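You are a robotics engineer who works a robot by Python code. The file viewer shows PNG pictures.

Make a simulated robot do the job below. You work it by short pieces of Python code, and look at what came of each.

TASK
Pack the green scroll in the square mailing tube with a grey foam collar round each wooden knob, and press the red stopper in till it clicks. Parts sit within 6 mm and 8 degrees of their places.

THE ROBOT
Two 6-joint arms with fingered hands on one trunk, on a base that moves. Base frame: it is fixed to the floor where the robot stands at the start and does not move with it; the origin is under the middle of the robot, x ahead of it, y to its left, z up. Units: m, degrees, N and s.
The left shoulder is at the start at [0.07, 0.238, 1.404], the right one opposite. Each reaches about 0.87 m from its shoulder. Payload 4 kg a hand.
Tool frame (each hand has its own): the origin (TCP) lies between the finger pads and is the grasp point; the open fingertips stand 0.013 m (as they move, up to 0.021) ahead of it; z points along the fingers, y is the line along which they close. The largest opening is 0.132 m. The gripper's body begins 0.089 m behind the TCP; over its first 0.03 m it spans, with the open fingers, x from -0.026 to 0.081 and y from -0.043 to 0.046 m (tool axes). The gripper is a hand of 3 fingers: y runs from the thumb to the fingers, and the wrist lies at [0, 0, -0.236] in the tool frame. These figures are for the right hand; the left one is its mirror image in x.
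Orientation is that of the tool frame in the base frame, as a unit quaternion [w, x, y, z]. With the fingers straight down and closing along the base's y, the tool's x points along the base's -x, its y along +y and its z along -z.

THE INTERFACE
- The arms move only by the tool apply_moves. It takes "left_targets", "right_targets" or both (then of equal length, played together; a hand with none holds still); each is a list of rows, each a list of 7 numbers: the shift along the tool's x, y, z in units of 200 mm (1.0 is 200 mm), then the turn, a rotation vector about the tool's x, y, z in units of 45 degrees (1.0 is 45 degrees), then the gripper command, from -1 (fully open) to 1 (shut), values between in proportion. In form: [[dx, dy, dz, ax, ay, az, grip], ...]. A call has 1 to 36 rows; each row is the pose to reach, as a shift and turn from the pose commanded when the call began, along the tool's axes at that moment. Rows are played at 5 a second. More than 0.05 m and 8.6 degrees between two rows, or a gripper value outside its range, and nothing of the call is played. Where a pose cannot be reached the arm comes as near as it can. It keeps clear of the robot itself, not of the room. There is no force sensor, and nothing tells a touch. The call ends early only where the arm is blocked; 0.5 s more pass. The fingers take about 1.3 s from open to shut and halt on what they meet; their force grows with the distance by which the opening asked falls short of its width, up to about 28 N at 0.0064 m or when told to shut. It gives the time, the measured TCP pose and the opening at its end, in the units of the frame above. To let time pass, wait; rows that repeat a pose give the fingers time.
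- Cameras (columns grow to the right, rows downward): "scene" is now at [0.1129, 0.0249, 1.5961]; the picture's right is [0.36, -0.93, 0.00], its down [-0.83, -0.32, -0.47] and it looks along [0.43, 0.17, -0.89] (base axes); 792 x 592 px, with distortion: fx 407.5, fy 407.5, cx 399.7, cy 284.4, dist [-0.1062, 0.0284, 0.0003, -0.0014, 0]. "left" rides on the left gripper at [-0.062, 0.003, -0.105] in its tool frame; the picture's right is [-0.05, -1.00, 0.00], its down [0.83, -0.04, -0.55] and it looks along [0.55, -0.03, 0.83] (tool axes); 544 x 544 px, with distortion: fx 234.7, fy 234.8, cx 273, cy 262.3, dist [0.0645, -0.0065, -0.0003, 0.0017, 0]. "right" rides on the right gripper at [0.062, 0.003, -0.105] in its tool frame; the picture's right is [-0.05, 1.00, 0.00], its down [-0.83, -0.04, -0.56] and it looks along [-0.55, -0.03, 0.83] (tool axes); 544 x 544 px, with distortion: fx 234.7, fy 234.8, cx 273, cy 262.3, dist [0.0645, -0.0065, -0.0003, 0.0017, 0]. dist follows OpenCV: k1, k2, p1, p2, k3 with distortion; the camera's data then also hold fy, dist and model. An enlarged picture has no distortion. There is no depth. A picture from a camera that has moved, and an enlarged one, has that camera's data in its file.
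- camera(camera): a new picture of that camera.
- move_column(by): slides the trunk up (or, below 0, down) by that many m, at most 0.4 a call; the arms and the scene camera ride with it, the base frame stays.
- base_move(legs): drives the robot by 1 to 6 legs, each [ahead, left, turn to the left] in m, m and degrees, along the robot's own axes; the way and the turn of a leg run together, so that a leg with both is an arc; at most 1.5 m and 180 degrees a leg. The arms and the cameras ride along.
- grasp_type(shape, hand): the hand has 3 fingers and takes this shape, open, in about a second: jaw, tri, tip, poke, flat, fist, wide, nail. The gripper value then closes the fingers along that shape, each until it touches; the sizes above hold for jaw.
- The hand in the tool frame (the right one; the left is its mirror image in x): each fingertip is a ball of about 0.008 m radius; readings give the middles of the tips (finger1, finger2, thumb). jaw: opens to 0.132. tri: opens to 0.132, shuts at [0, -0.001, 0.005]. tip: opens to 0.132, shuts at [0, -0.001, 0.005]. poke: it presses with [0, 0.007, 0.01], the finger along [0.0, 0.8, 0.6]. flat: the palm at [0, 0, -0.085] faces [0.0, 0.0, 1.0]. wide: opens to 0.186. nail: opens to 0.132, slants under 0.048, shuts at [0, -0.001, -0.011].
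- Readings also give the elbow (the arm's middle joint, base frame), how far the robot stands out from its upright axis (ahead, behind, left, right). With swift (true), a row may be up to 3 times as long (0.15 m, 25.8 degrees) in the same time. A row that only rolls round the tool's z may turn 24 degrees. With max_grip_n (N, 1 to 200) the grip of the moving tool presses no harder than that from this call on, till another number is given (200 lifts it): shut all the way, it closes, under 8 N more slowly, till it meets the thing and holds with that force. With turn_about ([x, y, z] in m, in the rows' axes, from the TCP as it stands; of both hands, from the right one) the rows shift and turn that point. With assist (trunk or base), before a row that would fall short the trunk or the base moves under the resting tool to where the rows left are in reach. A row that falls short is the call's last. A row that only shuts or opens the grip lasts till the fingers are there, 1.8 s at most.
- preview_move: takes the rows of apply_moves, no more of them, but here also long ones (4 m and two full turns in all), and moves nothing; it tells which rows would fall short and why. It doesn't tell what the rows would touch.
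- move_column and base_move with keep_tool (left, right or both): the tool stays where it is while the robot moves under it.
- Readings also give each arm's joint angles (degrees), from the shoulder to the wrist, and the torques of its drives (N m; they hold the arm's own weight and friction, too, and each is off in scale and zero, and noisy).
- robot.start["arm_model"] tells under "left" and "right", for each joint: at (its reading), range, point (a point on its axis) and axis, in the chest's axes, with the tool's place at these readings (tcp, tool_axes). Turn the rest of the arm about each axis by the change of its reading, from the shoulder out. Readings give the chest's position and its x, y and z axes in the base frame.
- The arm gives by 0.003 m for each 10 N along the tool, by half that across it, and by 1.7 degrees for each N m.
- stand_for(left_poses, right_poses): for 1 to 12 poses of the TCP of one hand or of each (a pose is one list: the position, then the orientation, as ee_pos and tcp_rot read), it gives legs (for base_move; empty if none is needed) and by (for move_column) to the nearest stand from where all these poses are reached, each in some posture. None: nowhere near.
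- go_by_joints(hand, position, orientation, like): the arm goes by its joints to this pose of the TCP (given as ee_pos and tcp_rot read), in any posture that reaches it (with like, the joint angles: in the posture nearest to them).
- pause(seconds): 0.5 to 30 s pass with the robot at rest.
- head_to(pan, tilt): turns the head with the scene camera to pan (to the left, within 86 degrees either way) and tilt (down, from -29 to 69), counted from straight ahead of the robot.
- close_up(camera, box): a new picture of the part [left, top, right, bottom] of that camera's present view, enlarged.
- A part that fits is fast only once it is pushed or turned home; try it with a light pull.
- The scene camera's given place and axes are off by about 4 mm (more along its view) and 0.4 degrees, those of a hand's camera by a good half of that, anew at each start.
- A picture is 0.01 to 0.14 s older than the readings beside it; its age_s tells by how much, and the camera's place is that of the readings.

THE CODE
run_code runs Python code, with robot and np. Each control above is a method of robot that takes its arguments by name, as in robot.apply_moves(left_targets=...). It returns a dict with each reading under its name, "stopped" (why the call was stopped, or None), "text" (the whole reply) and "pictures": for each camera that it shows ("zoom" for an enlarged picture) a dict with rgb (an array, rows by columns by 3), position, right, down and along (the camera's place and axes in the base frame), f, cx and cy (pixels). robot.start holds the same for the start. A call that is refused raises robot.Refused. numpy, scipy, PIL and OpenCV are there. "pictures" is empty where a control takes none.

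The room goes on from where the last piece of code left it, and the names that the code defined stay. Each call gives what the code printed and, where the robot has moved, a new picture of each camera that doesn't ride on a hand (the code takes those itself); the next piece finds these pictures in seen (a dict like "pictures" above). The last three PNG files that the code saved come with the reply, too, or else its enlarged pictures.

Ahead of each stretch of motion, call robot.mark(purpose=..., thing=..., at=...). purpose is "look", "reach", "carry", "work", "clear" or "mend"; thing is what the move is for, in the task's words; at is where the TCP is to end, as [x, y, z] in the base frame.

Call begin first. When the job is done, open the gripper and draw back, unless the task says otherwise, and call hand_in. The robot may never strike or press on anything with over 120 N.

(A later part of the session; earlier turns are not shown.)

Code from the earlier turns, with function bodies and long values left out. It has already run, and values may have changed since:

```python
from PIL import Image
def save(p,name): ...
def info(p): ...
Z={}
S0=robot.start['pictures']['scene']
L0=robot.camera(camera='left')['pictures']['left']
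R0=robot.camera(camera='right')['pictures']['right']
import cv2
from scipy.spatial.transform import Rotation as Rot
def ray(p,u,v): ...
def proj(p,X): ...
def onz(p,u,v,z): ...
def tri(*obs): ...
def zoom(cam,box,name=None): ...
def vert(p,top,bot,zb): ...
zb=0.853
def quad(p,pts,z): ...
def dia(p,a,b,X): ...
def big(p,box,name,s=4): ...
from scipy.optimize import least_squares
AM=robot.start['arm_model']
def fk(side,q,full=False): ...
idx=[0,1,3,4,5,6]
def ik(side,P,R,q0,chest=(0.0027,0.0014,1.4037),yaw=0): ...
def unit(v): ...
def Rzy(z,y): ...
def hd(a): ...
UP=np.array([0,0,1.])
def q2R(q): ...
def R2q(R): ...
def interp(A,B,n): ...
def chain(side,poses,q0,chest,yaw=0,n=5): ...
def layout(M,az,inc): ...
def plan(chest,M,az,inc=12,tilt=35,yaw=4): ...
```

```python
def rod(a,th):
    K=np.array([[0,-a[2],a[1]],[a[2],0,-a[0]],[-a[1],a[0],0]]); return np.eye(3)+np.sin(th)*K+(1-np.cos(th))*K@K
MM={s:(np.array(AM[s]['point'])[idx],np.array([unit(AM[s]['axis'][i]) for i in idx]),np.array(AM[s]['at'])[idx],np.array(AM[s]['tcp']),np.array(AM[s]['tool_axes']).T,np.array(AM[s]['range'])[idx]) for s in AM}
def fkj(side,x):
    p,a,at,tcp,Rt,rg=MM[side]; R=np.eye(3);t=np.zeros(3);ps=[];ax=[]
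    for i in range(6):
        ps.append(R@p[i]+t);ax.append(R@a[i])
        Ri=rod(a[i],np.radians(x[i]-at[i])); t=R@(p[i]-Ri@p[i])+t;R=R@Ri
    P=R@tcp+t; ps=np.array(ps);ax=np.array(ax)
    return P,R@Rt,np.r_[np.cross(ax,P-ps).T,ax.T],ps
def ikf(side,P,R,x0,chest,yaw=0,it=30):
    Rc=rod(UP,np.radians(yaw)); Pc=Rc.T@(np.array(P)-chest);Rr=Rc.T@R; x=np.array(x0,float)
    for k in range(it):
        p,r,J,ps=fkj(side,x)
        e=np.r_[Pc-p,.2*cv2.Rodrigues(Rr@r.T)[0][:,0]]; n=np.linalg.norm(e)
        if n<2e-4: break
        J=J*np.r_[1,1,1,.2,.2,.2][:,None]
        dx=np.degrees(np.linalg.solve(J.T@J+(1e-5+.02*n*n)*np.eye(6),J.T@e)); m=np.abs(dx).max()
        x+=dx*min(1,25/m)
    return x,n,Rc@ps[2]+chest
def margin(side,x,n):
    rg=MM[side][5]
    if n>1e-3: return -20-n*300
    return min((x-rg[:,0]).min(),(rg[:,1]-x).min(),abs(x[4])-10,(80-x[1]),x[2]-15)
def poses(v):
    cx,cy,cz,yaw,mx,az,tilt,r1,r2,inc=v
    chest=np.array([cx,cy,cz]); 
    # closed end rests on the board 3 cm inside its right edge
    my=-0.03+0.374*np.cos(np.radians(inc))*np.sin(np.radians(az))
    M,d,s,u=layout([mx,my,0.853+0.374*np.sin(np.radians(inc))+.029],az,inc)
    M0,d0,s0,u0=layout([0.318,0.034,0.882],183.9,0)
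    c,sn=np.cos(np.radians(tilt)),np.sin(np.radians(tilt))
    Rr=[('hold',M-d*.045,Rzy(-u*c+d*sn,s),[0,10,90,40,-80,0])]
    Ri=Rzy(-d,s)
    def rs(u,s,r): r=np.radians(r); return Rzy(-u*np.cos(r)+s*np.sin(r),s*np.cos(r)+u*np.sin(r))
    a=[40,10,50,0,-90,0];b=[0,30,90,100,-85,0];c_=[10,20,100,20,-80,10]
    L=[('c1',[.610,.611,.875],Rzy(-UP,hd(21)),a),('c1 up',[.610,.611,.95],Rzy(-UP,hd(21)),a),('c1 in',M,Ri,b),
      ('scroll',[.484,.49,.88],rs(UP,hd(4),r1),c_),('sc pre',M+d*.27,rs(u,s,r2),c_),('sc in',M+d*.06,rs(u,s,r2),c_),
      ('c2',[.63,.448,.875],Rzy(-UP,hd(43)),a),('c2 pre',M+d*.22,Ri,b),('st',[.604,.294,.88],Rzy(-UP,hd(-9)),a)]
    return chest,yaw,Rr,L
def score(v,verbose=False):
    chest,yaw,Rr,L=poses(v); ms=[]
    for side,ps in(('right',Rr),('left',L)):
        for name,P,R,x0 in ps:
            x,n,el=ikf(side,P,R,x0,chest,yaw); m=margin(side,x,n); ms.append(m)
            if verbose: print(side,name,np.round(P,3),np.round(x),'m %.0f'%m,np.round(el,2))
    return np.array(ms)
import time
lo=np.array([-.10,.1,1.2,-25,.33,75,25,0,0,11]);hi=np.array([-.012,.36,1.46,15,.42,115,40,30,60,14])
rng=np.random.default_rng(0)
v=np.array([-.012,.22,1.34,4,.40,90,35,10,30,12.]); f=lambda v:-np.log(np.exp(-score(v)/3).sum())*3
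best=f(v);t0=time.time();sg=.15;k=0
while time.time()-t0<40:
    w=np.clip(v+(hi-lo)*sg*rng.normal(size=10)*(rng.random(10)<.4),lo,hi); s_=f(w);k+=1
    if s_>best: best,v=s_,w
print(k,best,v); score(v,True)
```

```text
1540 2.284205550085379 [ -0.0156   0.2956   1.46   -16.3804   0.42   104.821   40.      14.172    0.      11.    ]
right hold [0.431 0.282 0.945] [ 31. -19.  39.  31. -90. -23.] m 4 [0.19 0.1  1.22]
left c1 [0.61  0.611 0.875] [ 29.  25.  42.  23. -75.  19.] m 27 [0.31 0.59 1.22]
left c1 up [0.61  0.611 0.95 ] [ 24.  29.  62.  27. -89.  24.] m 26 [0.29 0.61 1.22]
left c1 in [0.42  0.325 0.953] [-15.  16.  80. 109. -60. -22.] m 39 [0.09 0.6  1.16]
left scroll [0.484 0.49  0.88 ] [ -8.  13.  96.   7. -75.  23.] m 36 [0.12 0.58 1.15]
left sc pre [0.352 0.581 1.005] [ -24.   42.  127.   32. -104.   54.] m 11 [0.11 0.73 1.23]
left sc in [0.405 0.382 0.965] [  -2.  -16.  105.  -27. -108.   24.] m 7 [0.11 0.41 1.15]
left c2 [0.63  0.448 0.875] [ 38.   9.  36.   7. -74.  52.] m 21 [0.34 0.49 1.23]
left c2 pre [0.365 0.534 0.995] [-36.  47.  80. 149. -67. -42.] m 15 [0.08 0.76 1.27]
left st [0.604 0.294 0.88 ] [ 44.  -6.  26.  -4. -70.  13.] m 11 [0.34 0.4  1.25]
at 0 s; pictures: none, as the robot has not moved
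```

```python
def rs(u,s,r): r=np.radians(r); return Rzy(-u*np.cos(r)+s*np.sin(r),s*np.cos(r)+u*np.sin(r))
def poses(v):
    cx,cy,cz,yaw,mx,az,tilt,r1,r2,inc,g,ye=v
    chest=np.array([cx,cy,cz]); 
    my=ye+0.374*np.cos(np.radians(inc))*np.sin(np.radians(az))
    M,d,s,u=layout([mx,my,0.853+0.374*np.sin(np.radians(inc))+.029],az,inc)
    M0,d0,s0,u0=layout([0.318,0.034,0.882],183.9,0)
    c,sn=np.cos(np.radians(tilt)),np.sin(np.radians(tilt))
    Rr=[('pick',M0-d0*g,Rzy(-u0*c+d0*sn,s0),[30,10,50,0,-100,0]),('pick up',M0-d0*g+.09*UP,Rzy(-u0*c+d0*sn,s0),[30,10,50,0,-100,0]),('hold',M-d*g,Rzy(-u*c+d*sn,s),[0,10,90,40,-80,0])]
    Ri=Rzy(-d,s)
    a=[40,10,50,0,-90,0];b=[0,30,90,100,-85,0];c_=[10,20,100,20,-80,10]
    L=[('c1',[.610,.611,.875],Rzy(-UP,hd(21)),a),('c1 up',[.610,.611,.95],Rzy(-UP,hd(21)),a),('c1 in',M,Ri,b),
      ('scroll',[.484,.49,.88],rs(UP,hd(4),r1),c_),('sc pre',M+d*.27,rs(u,s,r2),c_),('sc in',M+d*.06,rs(u,s,r2),c_),
      ('c2',[.63,.448,.875],Rzy(-UP,hd(43)),a),('c2 pre',M+d*.22,Ri,b),('st',[.604,.294,.88],Rzy(-UP,hd(-9)),a)]
    return chest,yaw,Rr,L
lo=np.array([-.10,.1,1.2,-12,.33,75,0,0,0,11,.08,-.035]);hi=np.array([-.015,.36,1.47,10,.42,115,35,20,45,13,.11,.05])
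v=np.array([-.015,.27,1.44,0,.42,95,30,0,0,12.,.1,-.03])
best=f(v);t0=time.time();k=0
while time.time()-t0<45:
    w=np.clip(v+(hi-lo)*.12*rng.normal(size=12)*(rng.random(12)<.35),lo,hi); s_=f(w);k+=1
    if s_>best: best,v=s_,w
print(k,best,v); score(v,True)
```

```text
1436 -0.6067112125564942 [ -0.015    0.2473   1.4594 -12.       0.42   111.2149  23.399   13.6548   0.      11.       0.11    -0.035 ]
right pick [0.428 0.041 0.882] [ 42. -14.  24. -12. -91. -91.] m 9 [0.24 0.03 1.25]
right pick up [0.428 0.041 0.972] [  32.  -17.   57.  -17. -113.  -97.] m 2 [0.21 0.05 1.22]
right hold [0.459 0.207 0.932] [ 32. -19.  45.  16. -91. -22.] m 4 [0.2  0.06 1.22]
left c1 [0.61  0.611 0.875] [ 40.  24.  24.  19. -68.  10.] m 9 [0.34 0.55 1.26]
left c1 up [0.61  0.611 0.95 ] [ 31.  28.  53.  24. -87.  17.] m 28 [0.3  0.57 1.23]
left c1 in [0.42  0.307 0.953] [-16.  16.  81. 109. -58. -22.] m 39 [0.06 0.56 1.16]
left scroll [0.484 0.49  0.88 ] [ -5.  16.  93.  11. -75.  17.] m 39 [0.12 0.55 1.15]
left sc pre [0.324 0.554 1.005] [ -24.   41.  128.   31. -106.   56.] m 9 [0.07 0.68 1.23]
left sc in [0.399 0.362 0.965] [  -1.  -16.  105.  -27. -108.   26.] m 7 [0.11 0.37 1.15]
left c2 [0.63  0.448 0.875] [ 44.   9.  24.   7. -69.  46.] m 9 [0.35 0.46 1.25]
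left c2 pre [0.342 0.509 0.995] [-38.  47.  82. 152. -64. -43.] m 12 [0.04 0.72 1.27]
left st [0.604 0.294 0.88 ] [ 44.  -6.  26.  -4. -70.   9.] m 11 [0.33 0.38 1.25]
at 0 s; pictures: none, as the robot has not moved
```

```python
def rs2(u,s,d,r,ph):
    R=rs(u,s,r); z=R[:,2]*np.cos(np.radians(ph))-d*np.sin(np.radians(ph)); return Rzy(z,R[:,1])
def poses(v):
    cx,cy,cz,yaw,mx,az,tilt,r1,r2,inc,ph,ye=v; g=.05
    chest=np.array([cx,cy,cz]); 
    my=ye+0.374*np.cos(np.radians(inc))*np.sin(np.radians(az))
    M,d,s,u=layout([mx,my,0.853+0.374*np.sin(np.radians(inc))+.029],az,inc)
    M0,d0,s0,u0=layout([0.318,0.034,0.882],183.9,0)
    c,sn=np.cos(np.radians(tilt)),np.sin(np.radians(tilt))
    Rp=Rzy(-u0*c+d0*sn,s0)
    Rr=[('pick',M0-d0*g,Rp,[30,10,50,0,-100,-90]),('pick up',M0-d0*g-.06*Rp[:,2],Rp,[30,10,50,0,-100,-90]),('hold',M-d*g,Rzy(-u*c+d*sn,s),[0,10,90,40,-80,0])]
    Ri=Rzy(-d,s)
    a=[40,10,50,0,-90,0];b=[0,30,90,100,-85,0];c_=[10,20,100,20,-80,10]
    L=[('c1',[.610,.611,.885],Rzy(-UP,hd(21)),a),('c1 up',[.610,.611,.95],Rzy(-UP,hd(21)),a),('c1 in',M,Ri,b),
      ('scroll',[.486,.465,.885],rs2(UP,hd(4),hd(94),r1,ph),c_),('sc pre',M+d*.25,rs2(u,s,d,r2,ph),c_),('sc in',M+d*.05,rs2(u,s,d,r2,ph),c_),
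      ('c2',[.63,.448,.885],Rzy(-UP,hd(43)),a),('c2 pre',M+d*.23,Ri,b),('st',[.604,.294,.885],Rzy(-UP,hd(-9)),a)]
    return chest,yaw,Rr,L
lo=np.array([-.10,.1,1.2,-12,.33,75,25,0,0,10,0,-.04]);hi=np.array([-.015,.36,1.48,10,.42,115,40,15,45,12,10,.05])
v=np.array([-.015,.28,1.46,-5,.42,100,33,5,0,11.,8,-.035])
best=f(v);t0=time.time();k=0
while time.time()-t0<45:
    w=np.clip(v+(hi-lo)*.12*rng.normal(size=12)*(rng.random(12)<.35),lo,hi); s_=f(w);k+=1
    if s_>best: best,v=s_,w
print(k,best,v); score(v,True)
```

```text
1401 2.465936541828875 [ -0.015    0.2499   1.4545 -10.5808   0.42   111.4491  36.7743  13.9954   0.      10.      10.      -0.04  ]
right pick [0.368 0.037 0.882] [  38.  -13.   27.  -12. -103.  -92.] m 10 [0.23 0.03 1.23]
right pick up [0.404 0.04  0.93 ] [  45.  -13.   24.  -11. -107.  -91.] m 8 [0.26 0.03 1.26]
right hold [0.438 0.257 0.938] [ 31. -19.  42.  27. -92. -23.] m 4 [0.2  0.07 1.21]
left c1 [0.61  0.611 0.885] [ 39.  23.  30.  18. -72.  11.] m 15 [0.32 0.55 1.24]
left c1 up [0.61  0.611 0.95 ] [ 32.  26.  52.  21. -87.  16.] m 28 [0.3  0.57 1.23]
left c1 in [0.42  0.303 0.947] [-14.  13.  79. 107. -59. -23.] m 36 [0.06 0.55 1.15]
left scroll [0.486 0.465 0.885] [ -5.  16.  93.  22. -73.  13.] m 39 [0.12 0.56 1.15]
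left sc pre [0.33  0.532 0.99 ] [-26.  44. 128.  38. -93.  57.] m 16 [0.06 0.7  1.23]
left sc in [0.402 0.349 0.956] [  -4.  -14.  108.  -15. -104.   27.] m 9 [0.09 0.39 1.14]
left c2 [0.63  0.448 0.885] [ 43.   7.  29.   6. -72.  47.] m 14 [0.34 0.47 1.24]
left c2 pre [0.337 0.514 0.987] [-36.  45.  80. 149. -66. -42.] m 15 [0.03 0.71 1.25]
left st [0.604 0.294 0.885] [ 45.  -7.  25.  -5. -71.   9.] m 10 [0.33 0.38 1.25]
at 0 s; pictures: none, as the robot has not moved
```

```python
for v in ([-.015,.255,1.45,-8,.40,108,39,12,0,10.5,10,-.035],[-.015,.26,1.45,-8,.40,106,40,12,0,10.5,12,-.035]):
    score(v,True); print()
v=[-.015,.255,1.45,-8,.40,108,39,12,0,10.5,10,-.035]
chest,yaw,Rr,L=poses(v)
Rc=rod(UP,np.radians(yaw)); c0=np.array([0.0027,0.0014,1.4037])
tf=lambda P,R:[float(x) for x in list(Rc.T@(np.array(P)-chest)+c0)+R2q(Rc.T@R)]
r=robot.stand_for(left_poses=[tf(P,R) for _,P,R,_ in L],right_poses=[tf(P,R) for _,P,R,_ in Rr]); print(r['text'])
```

```text
right pick [0.368 0.037 0.882] [  37.  -10.   30.  -10. -106.  -92.] m 9 [0.24 0.04 1.21]
right pick up [0.406 0.04  0.929] [  45.  -11.   25.   -9. -109.  -92.] m 6 [0.27 0.03 1.25]
right hold [0.415 0.268 0.941] [ 20. -17.  59.  31. -97. -18.] m 6 [0.16 0.08 1.17]
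left c1 [0.61  0.611 0.885] [ 43.  19.  25.  15. -71.  11.] m 10 [0.33 0.55 1.25]
left c1 up [0.61  0.611 0.95 ] [ 36.  22.  50.  18. -88.  15.] m 27 [0.3  0.57 1.23]
left c1 in [0.4   0.315 0.95 ] [-14.  13.  81. 103. -64. -20.] m 36 [0.05 0.56 1.14]
left scroll [0.486 0.465 0.885] [ -1.  12.  91.  19. -77.  10.] m 35 [0.12 0.54 1.14]
left sc pre [0.324 0.549 0.996] [-23.  42. 128.  38. -97.  51.] m 16 [0.05 0.7  1.22]
left sc in [0.385 0.361 0.959] [  -5.  -19.  110.  -20. -104.   19.] m 4 [0.07 0.38 1.15]
left c2 [0.63  0.448 0.885] [ 50.   4.  18.   3. -68.  47.] m 3 [0.35 0.47 1.27]
left c2 pre [0.33  0.53  0.992] [-32.  46.  80. 144. -70. -38.] m 20 [0.02 0.72 1.25]
left st [0.604 0.294 0.885] [ 54. -10.   9.  -7. -64.  10.] m -22 [0.33 0.39 1.26]

right pick [0.368 0.037 0.882] [  39.  -10.   25.  -10. -105.  -92.] m 10 [0.25 0.04 1.22]
right pick up [0.406 0.04  0.928] [  51.  -10.   11.   -8. -103.  -91.] m -4 [0.29 0.03 1.28]
right hold [0.414 0.271 0.941] [ 18. -17.  61.  32. -96. -17.] m 6 [0.16 0.09 1.17]
left c1 [0.61  0.611 0.885] [ 43.  19.  27.  14. -72.  11.] m 12 [0.33 0.56 1.25]
left c1 up [0.61  0.611 0.95 ] [ 36.  21.  50.  17. -88.  16.] m 27 [0.3  0.57 1.23]
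left c1 in [0.4   0.318 0.95 ] [-13.  13.  80. 102. -66. -20.] m 36 [0.06 0.56 1.14]
left scroll [0.486 0.465 0.885] [ -1.  12.  91.  22. -76.  10.] m 35 [0.12 0.55 1.14]
left sc pre [0.332 0.555 0.996] [-23.  45. 127.  42. -93.  49.] m 17 [0.06 0.72 1.23]
left sc in [0.386 0.366 0.959] [  -5.  -17.  111.  -16. -104.   18.] m 6 [0.07 0.39 1.14]
left c2 [0.63  0.448 0.885] [ 50.   4.  17.   3. -68.  47.] m 2 [0.35 0.47 1.27]
left c2 pre [0.338 0.536 0.992] [-29.  46.  78. 141. -73. -36.] m 23 [0.03 0.72 1.24]
left st [0.604 0.294 0.885] [ 58. -10.   2.  -6. -60.  11.] m -22 [0.33 0.39 1.27]

legs: None
by: None
at 0 s; pictures: scene
```

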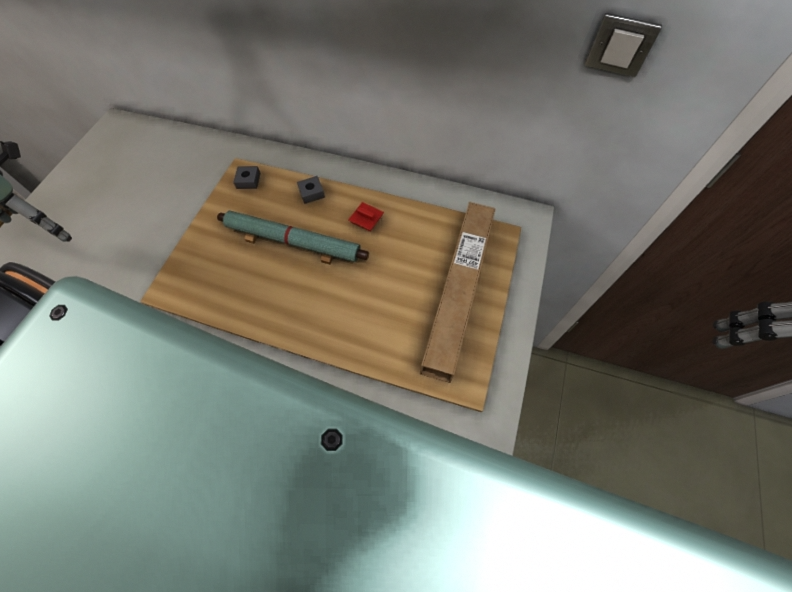

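```python
def chk(v):
    chest,yaw,Rr,L=poses(v); Rc=rod(UP,np.radians(yaw))
    tf=lambda P,R:[float(x) for x in list(Rc.T@(np.array(P)-chest)+c0)+R2q(Rc.T@R)]
    for side,ps in(('right',Rr),('left',L)):
        for n,P,R,_ in ps:
            t0=time.time();r=robot.stand_for(**{side+'_poses':[tf(P,R)]}); print(side,n,r.get('legs'),r.get('by'),round(time.time()-t0,1))
chk([-.015,.2499,1.4545,-10.58,.42,111.4,36.8,14,0,10,10,-.04])
```

```text
right pick [[0.0, 0.0, 30.0]] -0.3 0.7
right pick up [[0.0, 0.0, 30.0]] -0.3 0.8
right hold [[0.0, 0.0, 15.0]] -0.1 0.8
left c1 [[0.0, 0.0, -15.0]] -0.2 0.8
left c1 up [[0.0, 0.0, -15.0]] -0.2 0.8
left c1 in [] -0.1 0.4
left scroll [] 0.0 0.5
left sc pre [] 0.0 0.4
left sc in [[0.0, -0.075, 0.0]] 0.0 0.5
left c2 [[0.0, 0.0, -15.0]] -0.2 0.8
left c2 pre [] -0.1 0.4
left st [[0.0, 0.0, -30.0]] -0.1 0.7
at 0 s; pictures: scene
```

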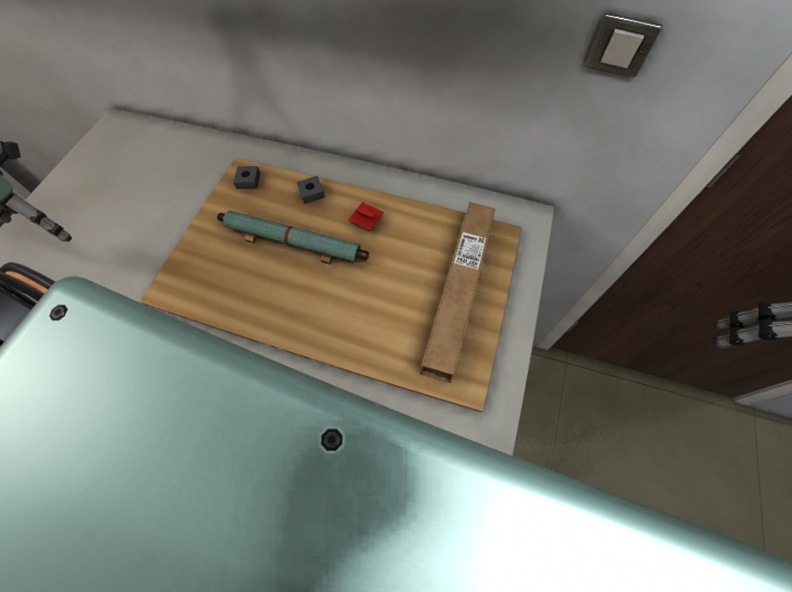

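```python
ST=robot.start
CMD={s:(np.array(ST[s+'_ee_pos']),q2R(ST[s+'_tcp_rot'])) for s in('left','right')}
def rows(side,ps,g):
    P0,R0_=CMD[side]; out=[]
    gs=g if hasattr(g,'__len__') else [g]*len(ps)
    for (P,R),gg in zip(ps,gs):
        out.append([float(x) for x in list(R0_.T@(np.array(P)-P0)/.2)+list(np.degrees(Rot.from_matrix(R0_.T@R).as_rotvec())/45)+[gg]])
    return out
v=[-.015,.2499,1.4545,-10.58,.42,111.4,36.8,14,0,10,10,-.04]
chest,yaw,Rr,L=poses(v); Rc=rod(UP,np.radians(yaw))
tp=lambda P,R:(Rc.T@(np.array(P)-chest)+c0,Rc.T@R)
for n,P,R,_ in L:
    r=robot.preview_move(left_targets=rows('left',[tp(P,R)],-1)); print(n,'|',r['text'][:600])
for n,P,R,_ in Rr:
    r=robot.preview_move(right_targets=rows('right',[tp(P,R)],-1)); print(n,'|',r['text'][:600])
```

```text
c1 | every row is in reach
left fingertips at the last pose, as now bent (base frame): [[0.617, 0.499, 0.829], [0.605, 0.519, 0.829], [0.484, 0.431, 0.83]]
c1 up | every row is in reach
left fingertips at the last pose, as now bent (base frame): [[0.617, 0.499, 0.894], [0.605, 0.519, 0.894], [0.484, 0.431, 0.895]]
c1 in | left hand would fall short: row 1 (row 1: the arm can't take that pose from this posture; short by 0.691 m and 93.0 degrees; another posture of the arm reaches the last pose; with assist the robot looks for a place from which the rows are in reach)
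left fingertips at the last pose, as now bent (base frame): [[0.485, 0.166, 0.907], [0.482, 0.169, 0.883], [0.357, 0.089, 0.895]]
scroll | left hand would fall short: row 1 (row 1: the arm can't take that pose from this posture; short by 0.555 m and 76.0 degrees; another posture of the arm reaches the last pose; with assist the robot looks for a place from which the rows are in reach)
left fingertips at the last pose, as now bent (base frame): [[0.526, 0.31, 0.849], [0.521, 0.333, 0.845], [0.384, 0.285, 0.812]]
sc pre | left hand would fall short: row 1 (row 1: the arm can't take that pose from this posture; short by 0.464 m and 56.0 degrees; another posture of the arm reaches the last pose; with assist the robot looks for a place from which the rows are in reach)
left fingertips at the last pose, as now bent (base frame): [[0.357, 0.37, 0.935], [0.344, 0.39, 0.935], [0.224, 0.301, 0.936]]
sc in | left hand would fall short: row 1 (row 1: the arm can't take that pose from this posture; short by 0.644 m and 57.0 degrees; no clear posture reaches the last pose from here; it does with the base -0.071 m ahead and -0.071 to the left; it does with the tool turned by [-13.0, -8.0, 0.0] degrees about the base axes; with assist the robot looks for a place from which the rows are in reach)
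left fingertips at the last pose, as now bent (base frame): [[0.461, 0.203, 0.9], [0.448, 0.223, 0.9], [0.328, 0.134, 0.901]]
c2 | every row is in reach
left fingertips at the last pose, as now bent (base frame): [[0.651, 0.366, 0.829], [0.632, 0.38, 0.829], [0.553, 0.253, 0.83]]
c2 pre | left hand would fall short: row 1 (row 1: the arm can't take that pose from this posture; short by 0.482 m and 93.0 degrees; another posture of the arm reaches the last pose; with assist the robot looks for a place from which the rows are in reach)
left fingertips at the last pose, as now bent (base frame): [[0.364, 0.358, 0.947], [0.362, 0.361, 0.923], [0.236, 0.281, 0.935]]
st | left hand would fall short: row 1 (row 1: the arm can't take that pose from this posture; short by 0.729 m and 85.0 degrees; another posture of the arm reaches the last pose; with assist the robot looks for a place from which the rows are in reach)
left fingertips at the last pose, as now bent (base frame): [[0.675, 0.147, 0.829], [0.674, 0.171, 0.829], [0.526, 0.155, 0.83]]
pick | right hand would fall short: row 1 (row 1: joint 2 at its end (1 is at the shoulder); short by 0.362 m and 35.0 degrees; another posture of the arm reaches the last pose; with assist the robot looks for a place from which the rows are in reach)
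right fingertips at the last pose, as now bent (base frame): [[0.387, -0.068, 0.836], [0.406, -0.063, 0.822], [0.434, -0.21, 0.829]]
pick up | right hand would fall short: row 1 (row 1: joint 2 at its end (1 is at the shoulder); short by 0.338 m and 36.0 degrees; another posture of the arm reaches the last pose; with assist the robot looks for a place from which the rows are in reach)
right fingertips at the last pose, as now bent (base frame): [[0.422, -0.059, 0.884], [0.44, -0.054, 0.87], [0.469, -0.201, 0.877]]
hold | right hand would fall short: row 1 (row 1: joint 2 at its end (1 is at the shoulder); short by 0.495 m and 69.0 degrees; no clear posture reaches the last pose from here; it does with the base 0.0 m ahead and 0.1 to the left; with assist the robot looks for a place from which the rows are in reach)
right fingertips at the last pose, as now bent (base frame): [[0.503, 0.141, 0.895], [0.511, 0.128, 0.877], [0.381, 0.055, 0.886]]
at 0 s; pictures: scene
```

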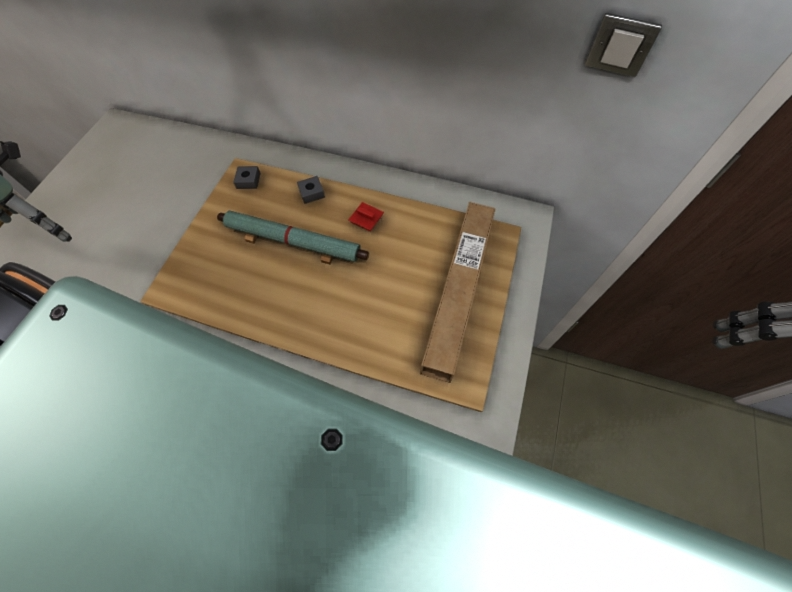

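```python
def ok(side,P,R):
    t=robot.preview_move(**{side+'_targets':rows(side,[(P,R)],-1)})['text']
    return 'Y' if (t.startswith('every row') or 'another posture of the arm reaches' in t) else ('T' if 'trunk' in t.split('\n')[0].split('with assist')[0] else 'n')
t0=time.time()
for q1,q4 in((-10,110),(5,95),(20,70),(32,50),(45,35)):
    s_=''
    for q2 in(-4,-8,-12,-16,-20):
        p,r,_,_=fkj('right',np.array([q1,q2,q4,25,-92,-20.])); s_+=ok('right',p+c0,r)
    print(q1,q4,s_,round(time.time()-t0))
```

```text
-10 110 YYTnn 2
5 95 YYnnn 4
20 70 YYnnn 6
32 50 YYYTn 8
45 35 YYYYn 10
at 0 s; pictures: scene
```

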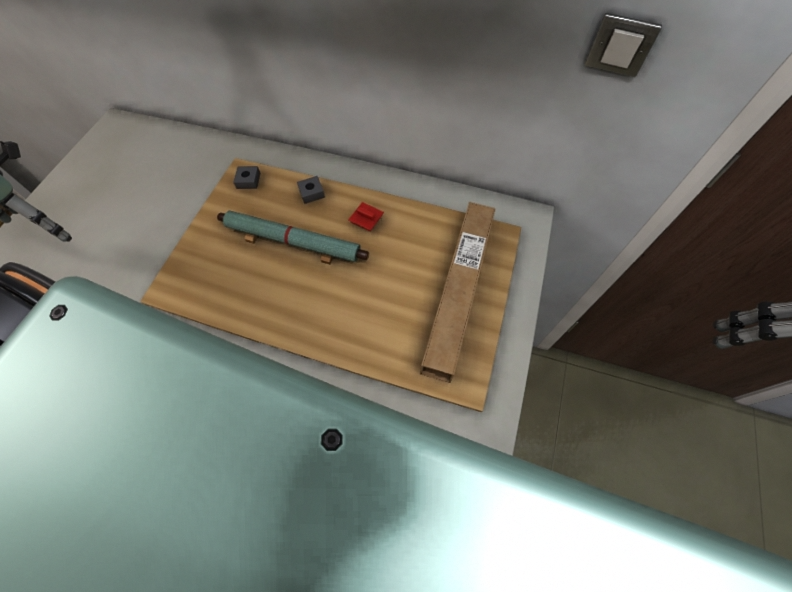

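```python
def margin(side,x,n):
    rg=MM[side][5]
    if n>1e-3: return -20-n*300
    lim=np.interp(x[0],[20,32,45,60],[-9,-13,-17,-19])
    return min((x-rg[:,0]).min(),(rg[:,1]-x).min(),abs(x[4])-10,(75-x[1]),(x[2]-15)*.6,(x[1]-lim)*1.5)
def poses(v):
    cx,cy,cz,yaw,mx,az,tilt,r1,r2,inc,ph,ye,g=v
    chest=np.array([cx,cy,cz]); 
    my=ye+0.374*np.cos(np.radians(inc))*np.sin(np.radians(az))
    M,d,s,u=layout([mx,my,0.853+0.374*np.sin(np.radians(inc))+.029],az,inc)
    M0,d0,s0,u0=layout([0.318,0.034,0.882],183.9,0)
    c,sn=np.cos(np.radians(tilt)),np.sin(np.radians(tilt))
    Rp=Rzy(-u0*c+d0*sn,s0)
    Rr=[('pick',M0-d0*g,Rp,[30,10,50,0,-100,-90]),('pick up',M0-d0*g+.06*UP,Rp,[30,10,50,0,-100,-90]),('hold',M-d*g,Rzy(-u*c+d*sn,s),[0,10,90,40,-80,0])]
    Ri=Rzy(-d,s)
    a=[40,10,50,0,-90,0];b=[0,30,90,100,-85,0];c_=[10,20,100,20,-80,10]
    L=[('c1',[.610,.611,.885],Rzy(-UP,hd(21)),a),('c1 in',M,Ri,b),
      ('scroll',[.486,.465,.885],rs2(UP,hd(4),hd(94),r1,ph),c_),('sc pre',M+d*.25,rs2(u,s,d,r2,ph),c_),('sc in',M+d*.05,rs2(u,s,d,r2,ph),c_),
      ('c2',[.63,.448,.885],Rzy(-UP,hd(43)),a),('c2 pre',M+d*.23,Ri,b),('st',[.604,.294,.885],Rzy(-UP,hd(-9)),a)]
    return chest,yaw,Rr,L
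lo=np.array([-.10,.1,1.2,-12,.33,75,25,0,0,10,0,-.04,.05]);hi=np.array([-.012,.36,1.48,10,.41,115,40,15,45,12,27,.05,.07])
v=np.array([-.015,.24,1.44,-3,.41,98,38,5,0,11.,25,-.035,.07])
best=f(v);t0=time.time();k=0
while time.time()-t0<50:
    w=np.clip(v+(hi-lo)*.08*rng.normal(size=13)*(rng.random(13)<.35),lo,hi); s_=f(w);k+=1
    if s_>best: best,v=s_,w
print(k,best,v); score(v,True)
```

```text
1588 -8.010352073681242 [ -0.0142   0.2674   1.4388  -8.5149   0.41   111.8009  38.534   11.4859   0.      10.      27.      -0.04     0.07  ]
right pick [0.388 0.039 0.882] [  45.   -9.   17.   -9. -101.  -92.] m 1 [0.27 0.04 1.24]
right pick up [0.388 0.039 0.942] [  34.  -11.   48.  -13. -121.  -96.] m -6 [0.23 0.05 1.2 ]
right hold [0.436 0.238 0.935] [ 27. -13.  52.  33. -99. -22.] m -3 [0.2  0.07 1.18]
left c1 [0.61  0.611 0.885] [ 38.  19.  36.  15. -77.  14.] m 13 [0.31 0.56 1.22]
left c1 in [0.41  0.302 0.947] [-16.   9.  85. 100. -59. -18.] m 27 [0.04 0.55 1.13]
left scroll [0.486 0.465 0.885] [ -2.  21.  88.  46. -71.   4.] m 44 [0.13 0.6  1.14]
left sc pre [0.319 0.531 0.99 ] [-42.  74. 131.  56. -52.  69.] m 1 [0.1  0.8  1.35]
left sc in [0.392 0.348 0.956] [-10. -10. 116.   5. -98.  29.] m -2 [0.06 0.44 1.12]
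left c2 [0.63  0.448 0.885] [ 45.   4.  30.   3. -75.  48.] m 9 [0.33 0.47 1.23]
left c2 pre [0.326 0.512 0.987] [-38.  45.  88. 147. -62. -39.] m 17 [0.01 0.73 1.24]
left st [0.604 0.294 0.885] [ 50. -11.  18.  -7. -69.  11.] m 2 [0.34 0.39 1.26]
at 0 s; pictures: none, as the robot has not moved
```

```python
def poses(v):
    cx,cy,cz,yaw,mx,az,tilt,r1,r2,inc,ph,my,g=v
    chest=np.array([cx,cy,cz]); 
    M,d,s,u=layout([mx,my,0.938],az,inc)
    M0,d0,s0,u0=layout([0.318,0.034,0.882],183.9,0)
    c,sn=np.cos(np.radians(tilt)),np.sin(np.radians(tilt))
    Rp=Rzy(-u0*c+d0*sn,s0)
    Rr=[('pick',M0-d0*g,Rp,[30,10,50,0,-100,-90]),('pick up',M0-d0*g-.06*Rp[:,2],Rp,[30,10,50,0,-100,-90]),('hold',M-d*g,Rzy(-u*c+d*sn,s),[20,0,60,40,-90,0])]
    Ri=Rzy(-d,s)
    a=[40,10,50,0,-90,0];b=[0,30,90,100,-85,0];c_=[10,20,100,20,-80,10]
    L=[('c1',[.610,.611,.885],Rzy(-UP,hd(21)),a),('c1 in',M,Ri,b),
      ('scroll',[.486,.465,.885],rs2(UP,hd(4),hd(94),r1,ph),c_),('sc pre',M+d*.25,rs2(u,s,d,r2,ph),c_),('sc in',M+d*.05,rs2(u,s,d,r2,ph),a),
      ('c2',[.63,.448,.885],Rzy(-UP,hd(43)),a),('c2 pre',M+d*.23,Ri,b),('st',[.604,.294,.885],Rzy(-UP,hd(-9)),a)]
    return chest,yaw,Rr,L
lo=np.array([-.06,.05,1.2,-14,.45,80,25,0,0,10,0,.15,.05]);hi=np.array([0.0,.30,1.48,10,.58,115,38,15,30,12,12,.19,.06])
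def cem(v,T=50,sg=.12):
    t0=time.time();mu=np.array(v,float);sd=(hi-lo)*sg;b=(f(mu),mu.copy())
    while time.time()-t0<T:
        W=np.clip(mu+sd*rng.normal(size=(40,len(mu))),lo,hi);F=np.array([f(w) for w in W]);o=np.argsort(-F)[:8]
        if F[o[0]]>b[0]: b=(F[o[0]],W[o[0]].copy())
        sd=.7*sd+.3*np.sqrt(((W[o]-mu)**2).mean(0));mu=W[o].mean(0)
    return b
best,v=cem([-.005,.14,1.38,-5,.54,95,30,5,5,11,10,.185,.055])
print(best,v); score(v,True)
```

```text
-5.126186693226702 [-0.0401  0.2072  1.3921 -9.5601  0.5425 90.3203 37.4658  5.7     0.3931 11.3099 11.6347  0.1895  0.056 ]
right pick [0.374 0.038 0.882] [  40.  -17.   33.  -12. -113.  -89.] m -2 [0.22 0.01 1.18]
right pick up [0.41 0.04 0.93] [  52.  -17.   21.   -9. -112.  -87.] m 1 [0.26 0.01 1.23]
right hold [0.543 0.135 0.927] [ 51.  -8.  20.  45. -79. -16.] m 3 [ 0.26 -0.04  1.21]
left c1 [0.61  0.611 0.885] [ 49.  26.  24.  17. -76.   6.] m 5 [0.32 0.53 1.22]
left c1 in [0.542 0.19  0.938] [ 32.   7.  33.  87. -82. -23.] m 11 [0.27 0.43 1.14]
left scroll [0.486 0.465 0.885] [  6.  25.  91.  35. -88.  14.] m 27 [0.15 0.55 1.11]
left sc pre [0.541 0.435 0.987] [  26.   13.   87.   13. -113.    9.] m 2 [0.24 0.48 1.13]
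left sc in [0.542 0.239 0.948] [  31.  -14.   71.  -12. -102.   14.] m -2 [0.24 0.32 1.14]
left c2 [0.63  0.448 0.885] [ 47.  11.  33.   7. -81.  43.] m 11 [0.32 0.45 1.2 ]
left c2 pre [0.541 0.415 0.983] [  37.   28.   22.   96. -102.  -29.] m 4 [0.28 0.55 1.19]
left st [0.604 0.294 0.885] [ 44.  -4.  40.  -3. -84.   4.] m 15 [0.3  0.36 1.18]
at 0 s; pictures: none, as the robot has not moved
```

```python
_poses=poses
def poses(v):
    c,y,Rr,L=_poses(v); return c,y,Rr,L[1:]
lo=np.array([-.06,.05,1.2,-10,.45,80,25,0,0,10,0,.15,.05]);hi=np.array([0.0,.30,1.48,8,.57,115,38,15,30,12,20,.19,.065])
best,v=cem([-.02,.15,1.40,-3,.53,92,33,5,10,11,18,.185,.06],T=60)
print(best,v); score(v,True)
for cz in(1.36,1.32,1.28,1.24):
    print(cz,ikf('left',[.61,.611,.885],Rzy(-UP,hd(21)),[40,10,50,0,-90,0],np.array([v[0],v[1],cz]),v[3])[:2])
```

```text
-2.1320619924304887 [-0.05    0.22    1.3811 -9.0473  0.5368 90.9042 35.9883  5.9399  0.2589 10.3996 20.      0.1896  0.0643]
right pick [0.382 0.038 0.882] [  43.  -15.   33.  -11. -113.  -90.] m 2 [0.22 0.02 1.17]
right pick up [0.417 0.041 0.931] [  55.  -15.   20.   -8. -112.  -88.] m 3 [0.26 0.01 1.23]
right hold [0.538 0.126 0.926] [ 49.  -7.  26.  42. -83. -13.] m 7 [ 0.24 -0.03  1.2 ]
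left c1 in [0.537 0.19  0.938] [ 33.   5.  34.  87. -81. -22.] m 12 [0.25 0.44 1.13]
left scroll [0.486 0.465 0.885] [  7.  27.  88.  45. -86.  11.] m 29 [0.14 0.58 1.1 ]
left sc pre [0.533 0.435 0.983] [  27.   17.   86.   26. -111.   12.] m 4 [0.23 0.51 1.12]
left sc in [0.536 0.239 0.947] [  31.  -11.   73.   -1. -102.   15.] m 2 [0.23 0.35 1.13]
left c2 [0.63  0.448 0.885] [ 52.   9.  27.   6. -79.  44.] m 7 [0.33 0.45 1.21]
left c2 pre [0.533 0.416 0.98 ] [  34.   27.   29.   98. -100.  -24.] m 8 [0.26 0.56 1.16]
left st [0.604 0.294 0.885] [ 49.  -6.  33.  -4. -82.   5.] m 11 [0.31 0.37 1.19]
1.36 (array([ 48.0319,  24.7734,  31.7114,  16.4209, -82.8885,   8.9809]), np.float64(0.00018571417725088882))
1.32 (array([ 45.63  ,  26.2709,  42.6939,  18.0527, -91.4739,  11.0589]), np.float64(4.6200827603226894e-05))
1.28 (array([ 45.574 ,  27.5783,  49.6498,  19.1311, -98.3029,  12.4216]), np.float64(4.598531429481236e-05))
1.24 (array([  46.8855,   28.6668,   54.4088,   19.7825, -104.2682,   13.3105]), np.float64(8.333418569975104e-05))
at 0 s; pictures: none, as the robot has not moved
```

```python
def okq(side,x):
    p,r,_,_=fkj(side,np.array(x,float)); return ok(side,p+c0,r)=='Y'
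LIM={}
for side in('right','left'):
    LIM[side]=[]
    for q1,q4 in((20,80),(26,75),(32,70),(38,45),(44,35),(52,28)):
        a,b=-6,-22
        for k in range(4):
            m=(a+b)/2
            if okq(side,[q1,m,q4,0,-100,0]): a=m
            else: b=m
        LIM[side].append((q1,a))
    print(side,LIM[side])
```

```text
right [(20, -10.0), (26, -12.0), (32, -13.0), (38, -15.0), (44, -17.0), (52, -19.0)]
left [(20, -9.0), (26, -11.0), (32, -13.0), (38, -15.0), (44, -16.0), (52, -18.0)]
at 0 s; pictures: scene
```

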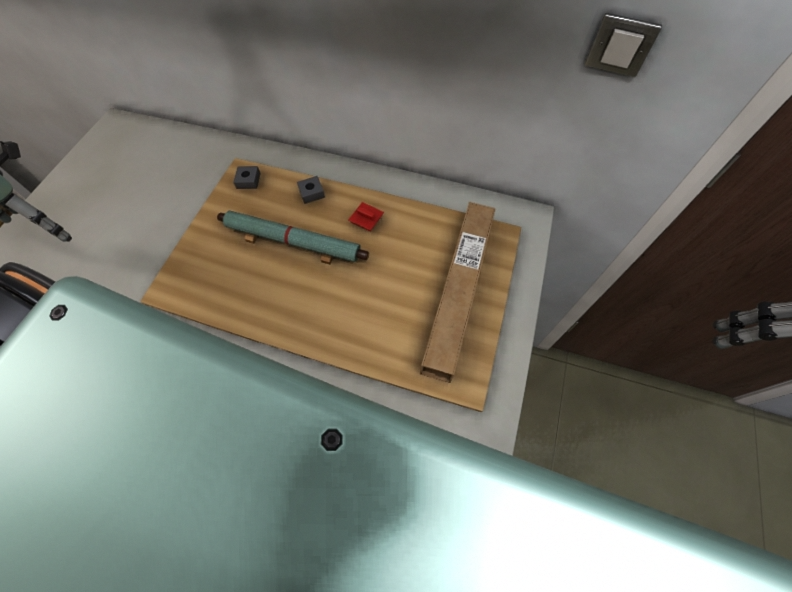

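```python
from scipy.optimize import minimize
poses=_poses
def wristc(side):
    p,a,at,tcp,Rt,rg=MM[side]; return p[1],Rt.T@(p[4]-tcp)
def cons(v,names=False):
    chest,yaw,Rr,L=poses(v); out=[];nm=[]
    Rc=rod(UP,np.radians(yaw))
    for side,ps in(('right',Rr),('left',L)):
        sh,w=wristc(side)
        for name,P,R,x0 in ps:
            dist=np.linalg.norm(Rc.T@(np.array(P)+R@w-chest)-sh)
            x,n,el=ikf(side,P,R,x0,chest,yaw,it=12) if False else ikt(side,P,R,x0,chest,yaw)
            lim=np.interp(x[0],[10,20,32,44,52,60],[-9,-9.5,-13.3,-16.8,-19,-20])
            out+=[(DMAX-dist)*400,115-abs(x[4]),(x[1]-lim)*2]; nm+=[name+' reach',name+' wrist',name+' q2']
    return (np.array(out),nm) if names else np.array(out)
def ikt(side,P,R,x0,chest,yaw):
    x,n,el=ikf(side,P,R,x0,chest,yaw)
    Rc=rod(UP,np.radians(yaw)); Pc=Rc.T@(np.array(P)-chest);Rr=Rc.T@R
    if n<1e-3:
        p,r,J,ps=fkj(side,x); e=np.r_[Pc-p,cv2.Rodrigues(Rr@r.T)[0][:,0]]
        x=x+np.degrees(np.linalg.solve(J.T@J+1e-7*np.eye(6),J.T@e))
    return x,n,el
DMAX=np.linalg.norm(fkj('left',np.array([30,10,2,0,-90,0.]))[3][4]-MM['left'][0][1]); print(DMAX,wristc('left'))
lo=np.array([-.10,.05,1.2,-12,.45,80,30,0,-10,10,0,.15,.05]);hi=np.array([0.0,.30,1.48,8,.57,110,38,15,30,12,20,.19,.06])
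v0=np.array([-.04,.20,1.37,-9,.53,90,33,5,5,10.4,20,.1896,.06])
z0=np.r_[(v0-lo)/(hi-lo),0]
sol=minimize(lambda z:-z[-1],z0,method='SLSQP',bounds=[(0,1)]*13+[(-5,5)],constraints={'type':'ineq','fun':lambda z:cons(lo+z[:13]*(hi-lo))/10-z[-1]},options={'maxiter':40,'eps':2e-3})
v=lo+sol.x[:13]*(hi-lo); print(sol.x[-1]*10,v); score(v,True)
c_,nm=cons(v,True); print([(n,round(x,1)) for n,x in zip(nm,c_) if x<9])
```

```text
0.6369959729029736 (array([0.0677, 0.2363, 0.0008]), array([ 0.    ,  0.    , -0.2363]))
3.2046048129623896 [ -0.0367   0.2617   1.4129 -12.       0.5264  89.1613  33.3021   5.      -6.632   10.      20.       0.19     0.06  ]
right pick [0.378 0.038 0.882] [  39.  -14.   35.  -13. -108.  -94.] m 2 [0.21 0.04 1.19]
right pick up [0.411 0.04  0.932] [  46.  -14.   31.  -12. -112.  -94.] m 3 [0.24 0.04 1.22]
right hold [0.526 0.131 0.928] [ 44.  -7.  31.  39. -83. -14.] m 10 [ 0.23 -0.    1.21]
left c1 [0.61  0.611 0.885] [ 39.  24.  38.  19. -80.  14.] m 14 [0.31 0.56 1.2 ]
left c1 in [0.526 0.19  0.938] [ 31.   4.  31.  88. -79. -27.] m 10 [0.27 0.46 1.15]
left scroll [0.486 0.465 0.885] [  3.  24.  89.  42. -82.  14.] m 33 [0.15 0.6  1.12]
left sc pre [0.53  0.436 0.981] [  25.   14.   82.   26. -112.   15.] m 3 [0.25 0.52 1.14]
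left sc in [0.527 0.239 0.947] [  32.  -12.   66.    2. -101.   20.] m 2 [0.25 0.38 1.16]
left c2 [0.63  0.448 0.885] [ 44.   8.  35.   6. -80.  48.] m 12 [0.33 0.47 1.21]
left c2 pre [0.53  0.416 0.978] [ 27.  26.  34. 101. -97. -26.] m 11 [0.26 0.58 1.17]
left st [0.604 0.294 0.885] [ 47.  -7.  31.  -5. -78.   9.] m 10 [0.32 0.39 1.22]
[('pick reach', np.float64(4.8)), ('pick wrist', np.float64(6.9)), ('pick q2', np.float64(3.2)), ('pick up reach', np.float64(3.2)), ('pick up wrist', np.float64(3.2)), ('pick up q2', np.float64(6.1)), ('hold reach', np.float64(3.2)), ('c1 reach', np.float64(6.5)), ('c1 in reach', np.float64(3.2)), ('sc pre wrist', np.float64(3.2)), ('sc in q2', np.float64(3.2)), ('c2 reach', np.float64(4.9)), ('c2 pre reach', np.float64(4.6)), ('st reach', np.float64(3.2))]
at 0 s; pictures: none, as the robot has not moved
```

```python
lo=np.array([-.10,.05,1.4036,-12,.45,80,31,0,-5,10.5,0,.15,.05]);hi=np.array([0.0,.30,1.4038,8,.57,110,38,15,30,12,20,.19,.06])
v0=np.clip(v,lo,hi); z0=np.r_[(v0-lo)/(hi-lo),0]
def cons2(v):
    c,nm=cons(v,True); c=c.copy()
    c[nm.index('sc in q2')]+=3; c[nm.index('pick up reach')]+=3; c[nm.index('pick up wrist')]+=2; c[nm.index('pick q2')]-=1
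    return c
sol=minimize(lambda z:-z[-1],z0,method='SLSQP',bounds=[(0,1)]*13+[(-5,5)],constraints={'type':'ineq','fun':lambda z:cons2(lo+z[:13]*(hi-lo))/10-z[-1]},options={'maxiter':30,'eps':2e-3})
v=lo+sol.x[:13]*(hi-lo); print(sol.x[-1]*10,v); score(v,True)
c_,nm=cons(v,True); print([(n,round(float(x),1)) for n,x in zip(nm,c_) if x<9])
```

```text
3.650975683989344 [ -0.04     0.2628   1.4038 -12.       0.5276  88.1168  34.4982   5.      -3.4501  10.5     20.       0.19     0.06  ]
right pick [0.378 0.038 0.882] [  41.  -14.   32.  -13. -109.  -94.] m 3 [0.22 0.04 1.19]
right pick up [0.412 0.04  0.931] [  50.  -14.   25.  -11. -111.  -93.] m 4 [0.25 0.04 1.23]
right hold [0.526 0.131 0.927] [ 44.  -6.  32.  41. -84. -13.] m 10 [ 0.22 -0.    1.2 ]
left c1 [0.61  0.611 0.885] [ 39.  24.  39.  19. -81.  14.] m 15 [0.31 0.57 1.2 ]
left c1 in [0.528 0.19  0.938] [ 31.   4.  32.  87. -80. -25.] m 10 [0.27 0.46 1.15]
left scroll [0.486 0.465 0.885] [  3.  24.  90.  42. -83.  15.] m 32 [0.15 0.6  1.11]
left sc pre [0.536 0.436 0.984] [  25.   14.   85.   24. -111.   13.] m 4 [0.25 0.52 1.14]
left sc in [0.529 0.239 0.947] [  31.  -13.   69.   -1. -101.   17.] m 0 [0.24 0.37 1.15]
left c2 [0.63  0.448 0.885] [ 45.   8.  36.   6. -81.  48.] m 13 [0.32 0.47 1.2 ]
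left c2 pre [0.535 0.416 0.98 ] [ 29.  26.  33.  99. -98. -25.] m 11 [0.27 0.58 1.17]
left st [0.604 0.294 0.885] [ 47.  -7.  32.  -5. -79.   9.] m 10 [0.32 0.39 1.21]
[('pick reach', 3.7), ('pick wrist', 6.2), ('pick q2', 4.7), ('pick up reach', 1.2), ('pick up wrist', 4.1), ('pick up q2', 8.6), ('hold reach', 3.7), ('c1 reach', 7.2), ('c1 in reach', 3.7), ('sc pre wrist', 3.7), ('sc in q2', 0.7), ('c2 reach', 5.4), ('c2 pre reach', 4.2), ('st reach', 3.7)]
at 0 s; pictures: none, as the robot has not moved
```

```python
th=np.radians(-12); V=np.array([[np.sin(th)/th,-(1-np.cos(th))/th],[(1-np.cos(th))/th,np.sin(th)/th]])
dlt=np.array([-0.037-0.0028,0.254+0.0002]); a,l=np.linalg.solve(V,dlt); print(a,l)
robot.mark(purpose='reach',thing='square mailing tube',at=[0.378,0.038,0.882])
ST=robot.base_move(legs=[[float(a),float(l),-12.0]]); print(ST['text'])
```

```text
-0.06627416999887975 0.2491022687337983
t: 2.5
left_ee_pos: [0.3858, 0.9886, 1.0266]
left_tcp_rot: [-0.001, 0.104, 0.995, -0.001]
left_grip_width: 0.132
left_shape: jaw
left_fingertips: [[-0.0122, 0.0738, 0.0046], [0.0126, 0.0736, 0.0048], [0.0006, -0.0748, 0.0035]]
left_joint angles: [-7.8, 78.8, 0.0, 39.4, 89.0, -76.6, 38.8]
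left_joint torques: [3.44, 18.95, 0.53, -0.23, 0.11, -0.07, 0.11]
left_elbow: [0.1669, 0.7701, 1.3382]
right_ee_pos: [0.2879, -0.1866, 1.1602]
right_tcp_rot: [-0.001, 0.104, 0.995, -0.001]
right_grip_width: 0.1317
right_shape: jaw
right_fingertips: [[0.0117, 0.0744, 0.0048], [-0.0116, 0.0739, 0.0046], [-0.0002, -0.0747, 0.0038]]
right_joint angles: [-23.5, 136.1, 0.0, 122.0, -61.2, 46.5, 120.4]
right_joint torques: [8.21, 7.37, -0.3, -2.78, -0.02, 0.1, 0.02]
right_elbow: [0.0491, -0.238, 1.6075]
trunk travel left (down, up): [-0.85, 0.09]
robot x, y, heading: [-0.0403, 0.2449, -12.3]
stands out: [0.466, 0.26, 0.894, 0.535]
chest position: [-0.0366, 0.2527, 1.4032]
chest axes: [[0.9782, -0.2078, -0.0013], [0.2078, 0.9782, -0.0019], [0.0017, 0.0016, 1.0]]
head pan, tilt: [21.2, 62.1]
at 2 s; pictures: scene
```

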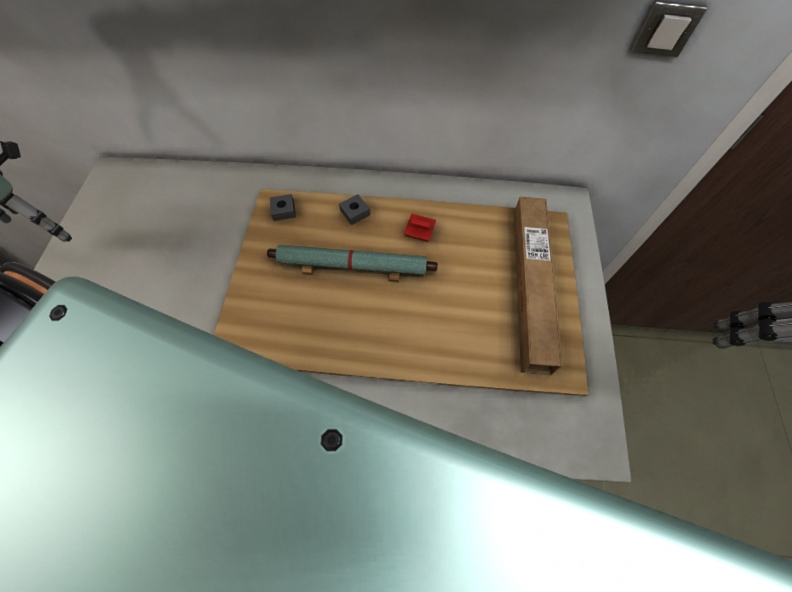

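```python
S1=seen['scene']; print(info(S1))
R1=robot.camera(camera='right')['pictures']['right']; L1=robot.camera(camera='left')['pictures']['left']
print(info(R1)); print(info(L1))
Y={}
Y['c']=zoom('scene',[250,175,382,274],'Yc'); Y['st']=zoom('scene',[345,195,477,294],'Yst'); save(R1,'R1.png')
```

```text
{'position': array([0.0772, 0.2527, 1.5961]), 'right': array([ 0.1596, -0.9872,  0.0013]), 'down': array([-0.8736, -0.1419, -0.4655]), 'along': array([ 0.4597,  0.0732, -0.8851]), 'f': 407.5, 'cx': 399.7, 'cy': 284.4, 'fy': 407.5, 'dist': array([-0.1062,  0.0284,  0.0003, -0.0014,  0.    ]), 'model': 'radial', 'age_s': 0.076}
{'position': array([ 0.2289, -0.1697,  1.266 ]), 'right': array([ 0.2581,  0.9662, -0.0014]), 'down': array([ 0.8045, -0.2141,  0.554 ]), 'along': array([ 0.5349, -0.1441, -0.8326]), 'f': 234.7, 'cx': 273.0, 'cy': 262.3, 'fy': 234.8, 'dist': array([ 0.0645, -0.0065, -0.0003,  0.0017,  0.    ]), 'model': 'radial', 'age_s': 0.086}
{'position': array([0.4476, 0.9793, 1.1304]), 'right': array([-0.1566, -0.9876,  0.0052]), 'down': array([-0.8199,  0.1329,  0.5568]), 'along': array([-0.5506,  0.0829, -0.8306]), 'f': 234.7, 'cx': 273.0, 'cy': 262.3, 'fy': 234.8, 'dist': array([ 0.0645, -0.0065, -0.0003,  0.0017,  0.    ]), 'model': 'radial', 'age_s': 0.086}
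at 2 s; pictures: Yc.png, Yst.png, R1.png
```

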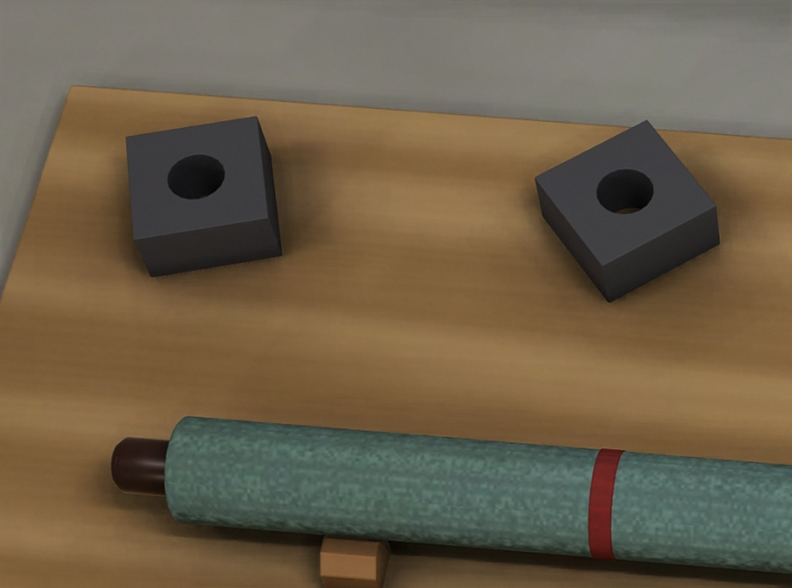

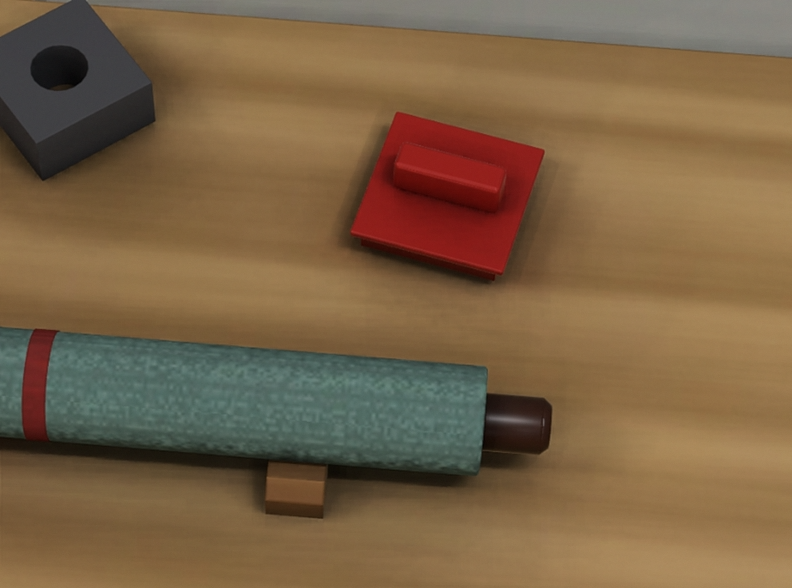

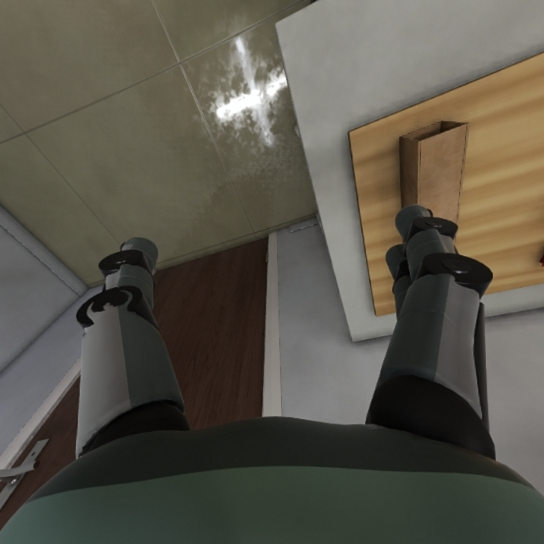

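```python
Y['far']=zoom('scene',[475,180,607,279],'Yfar'); Y['m']=zoom('scene',[485,315,617,414],'Ym'); save(L1,'L1.png')
```

```text
at 2 s; pictures: Yfar.png, Ym.png, L1.png
```

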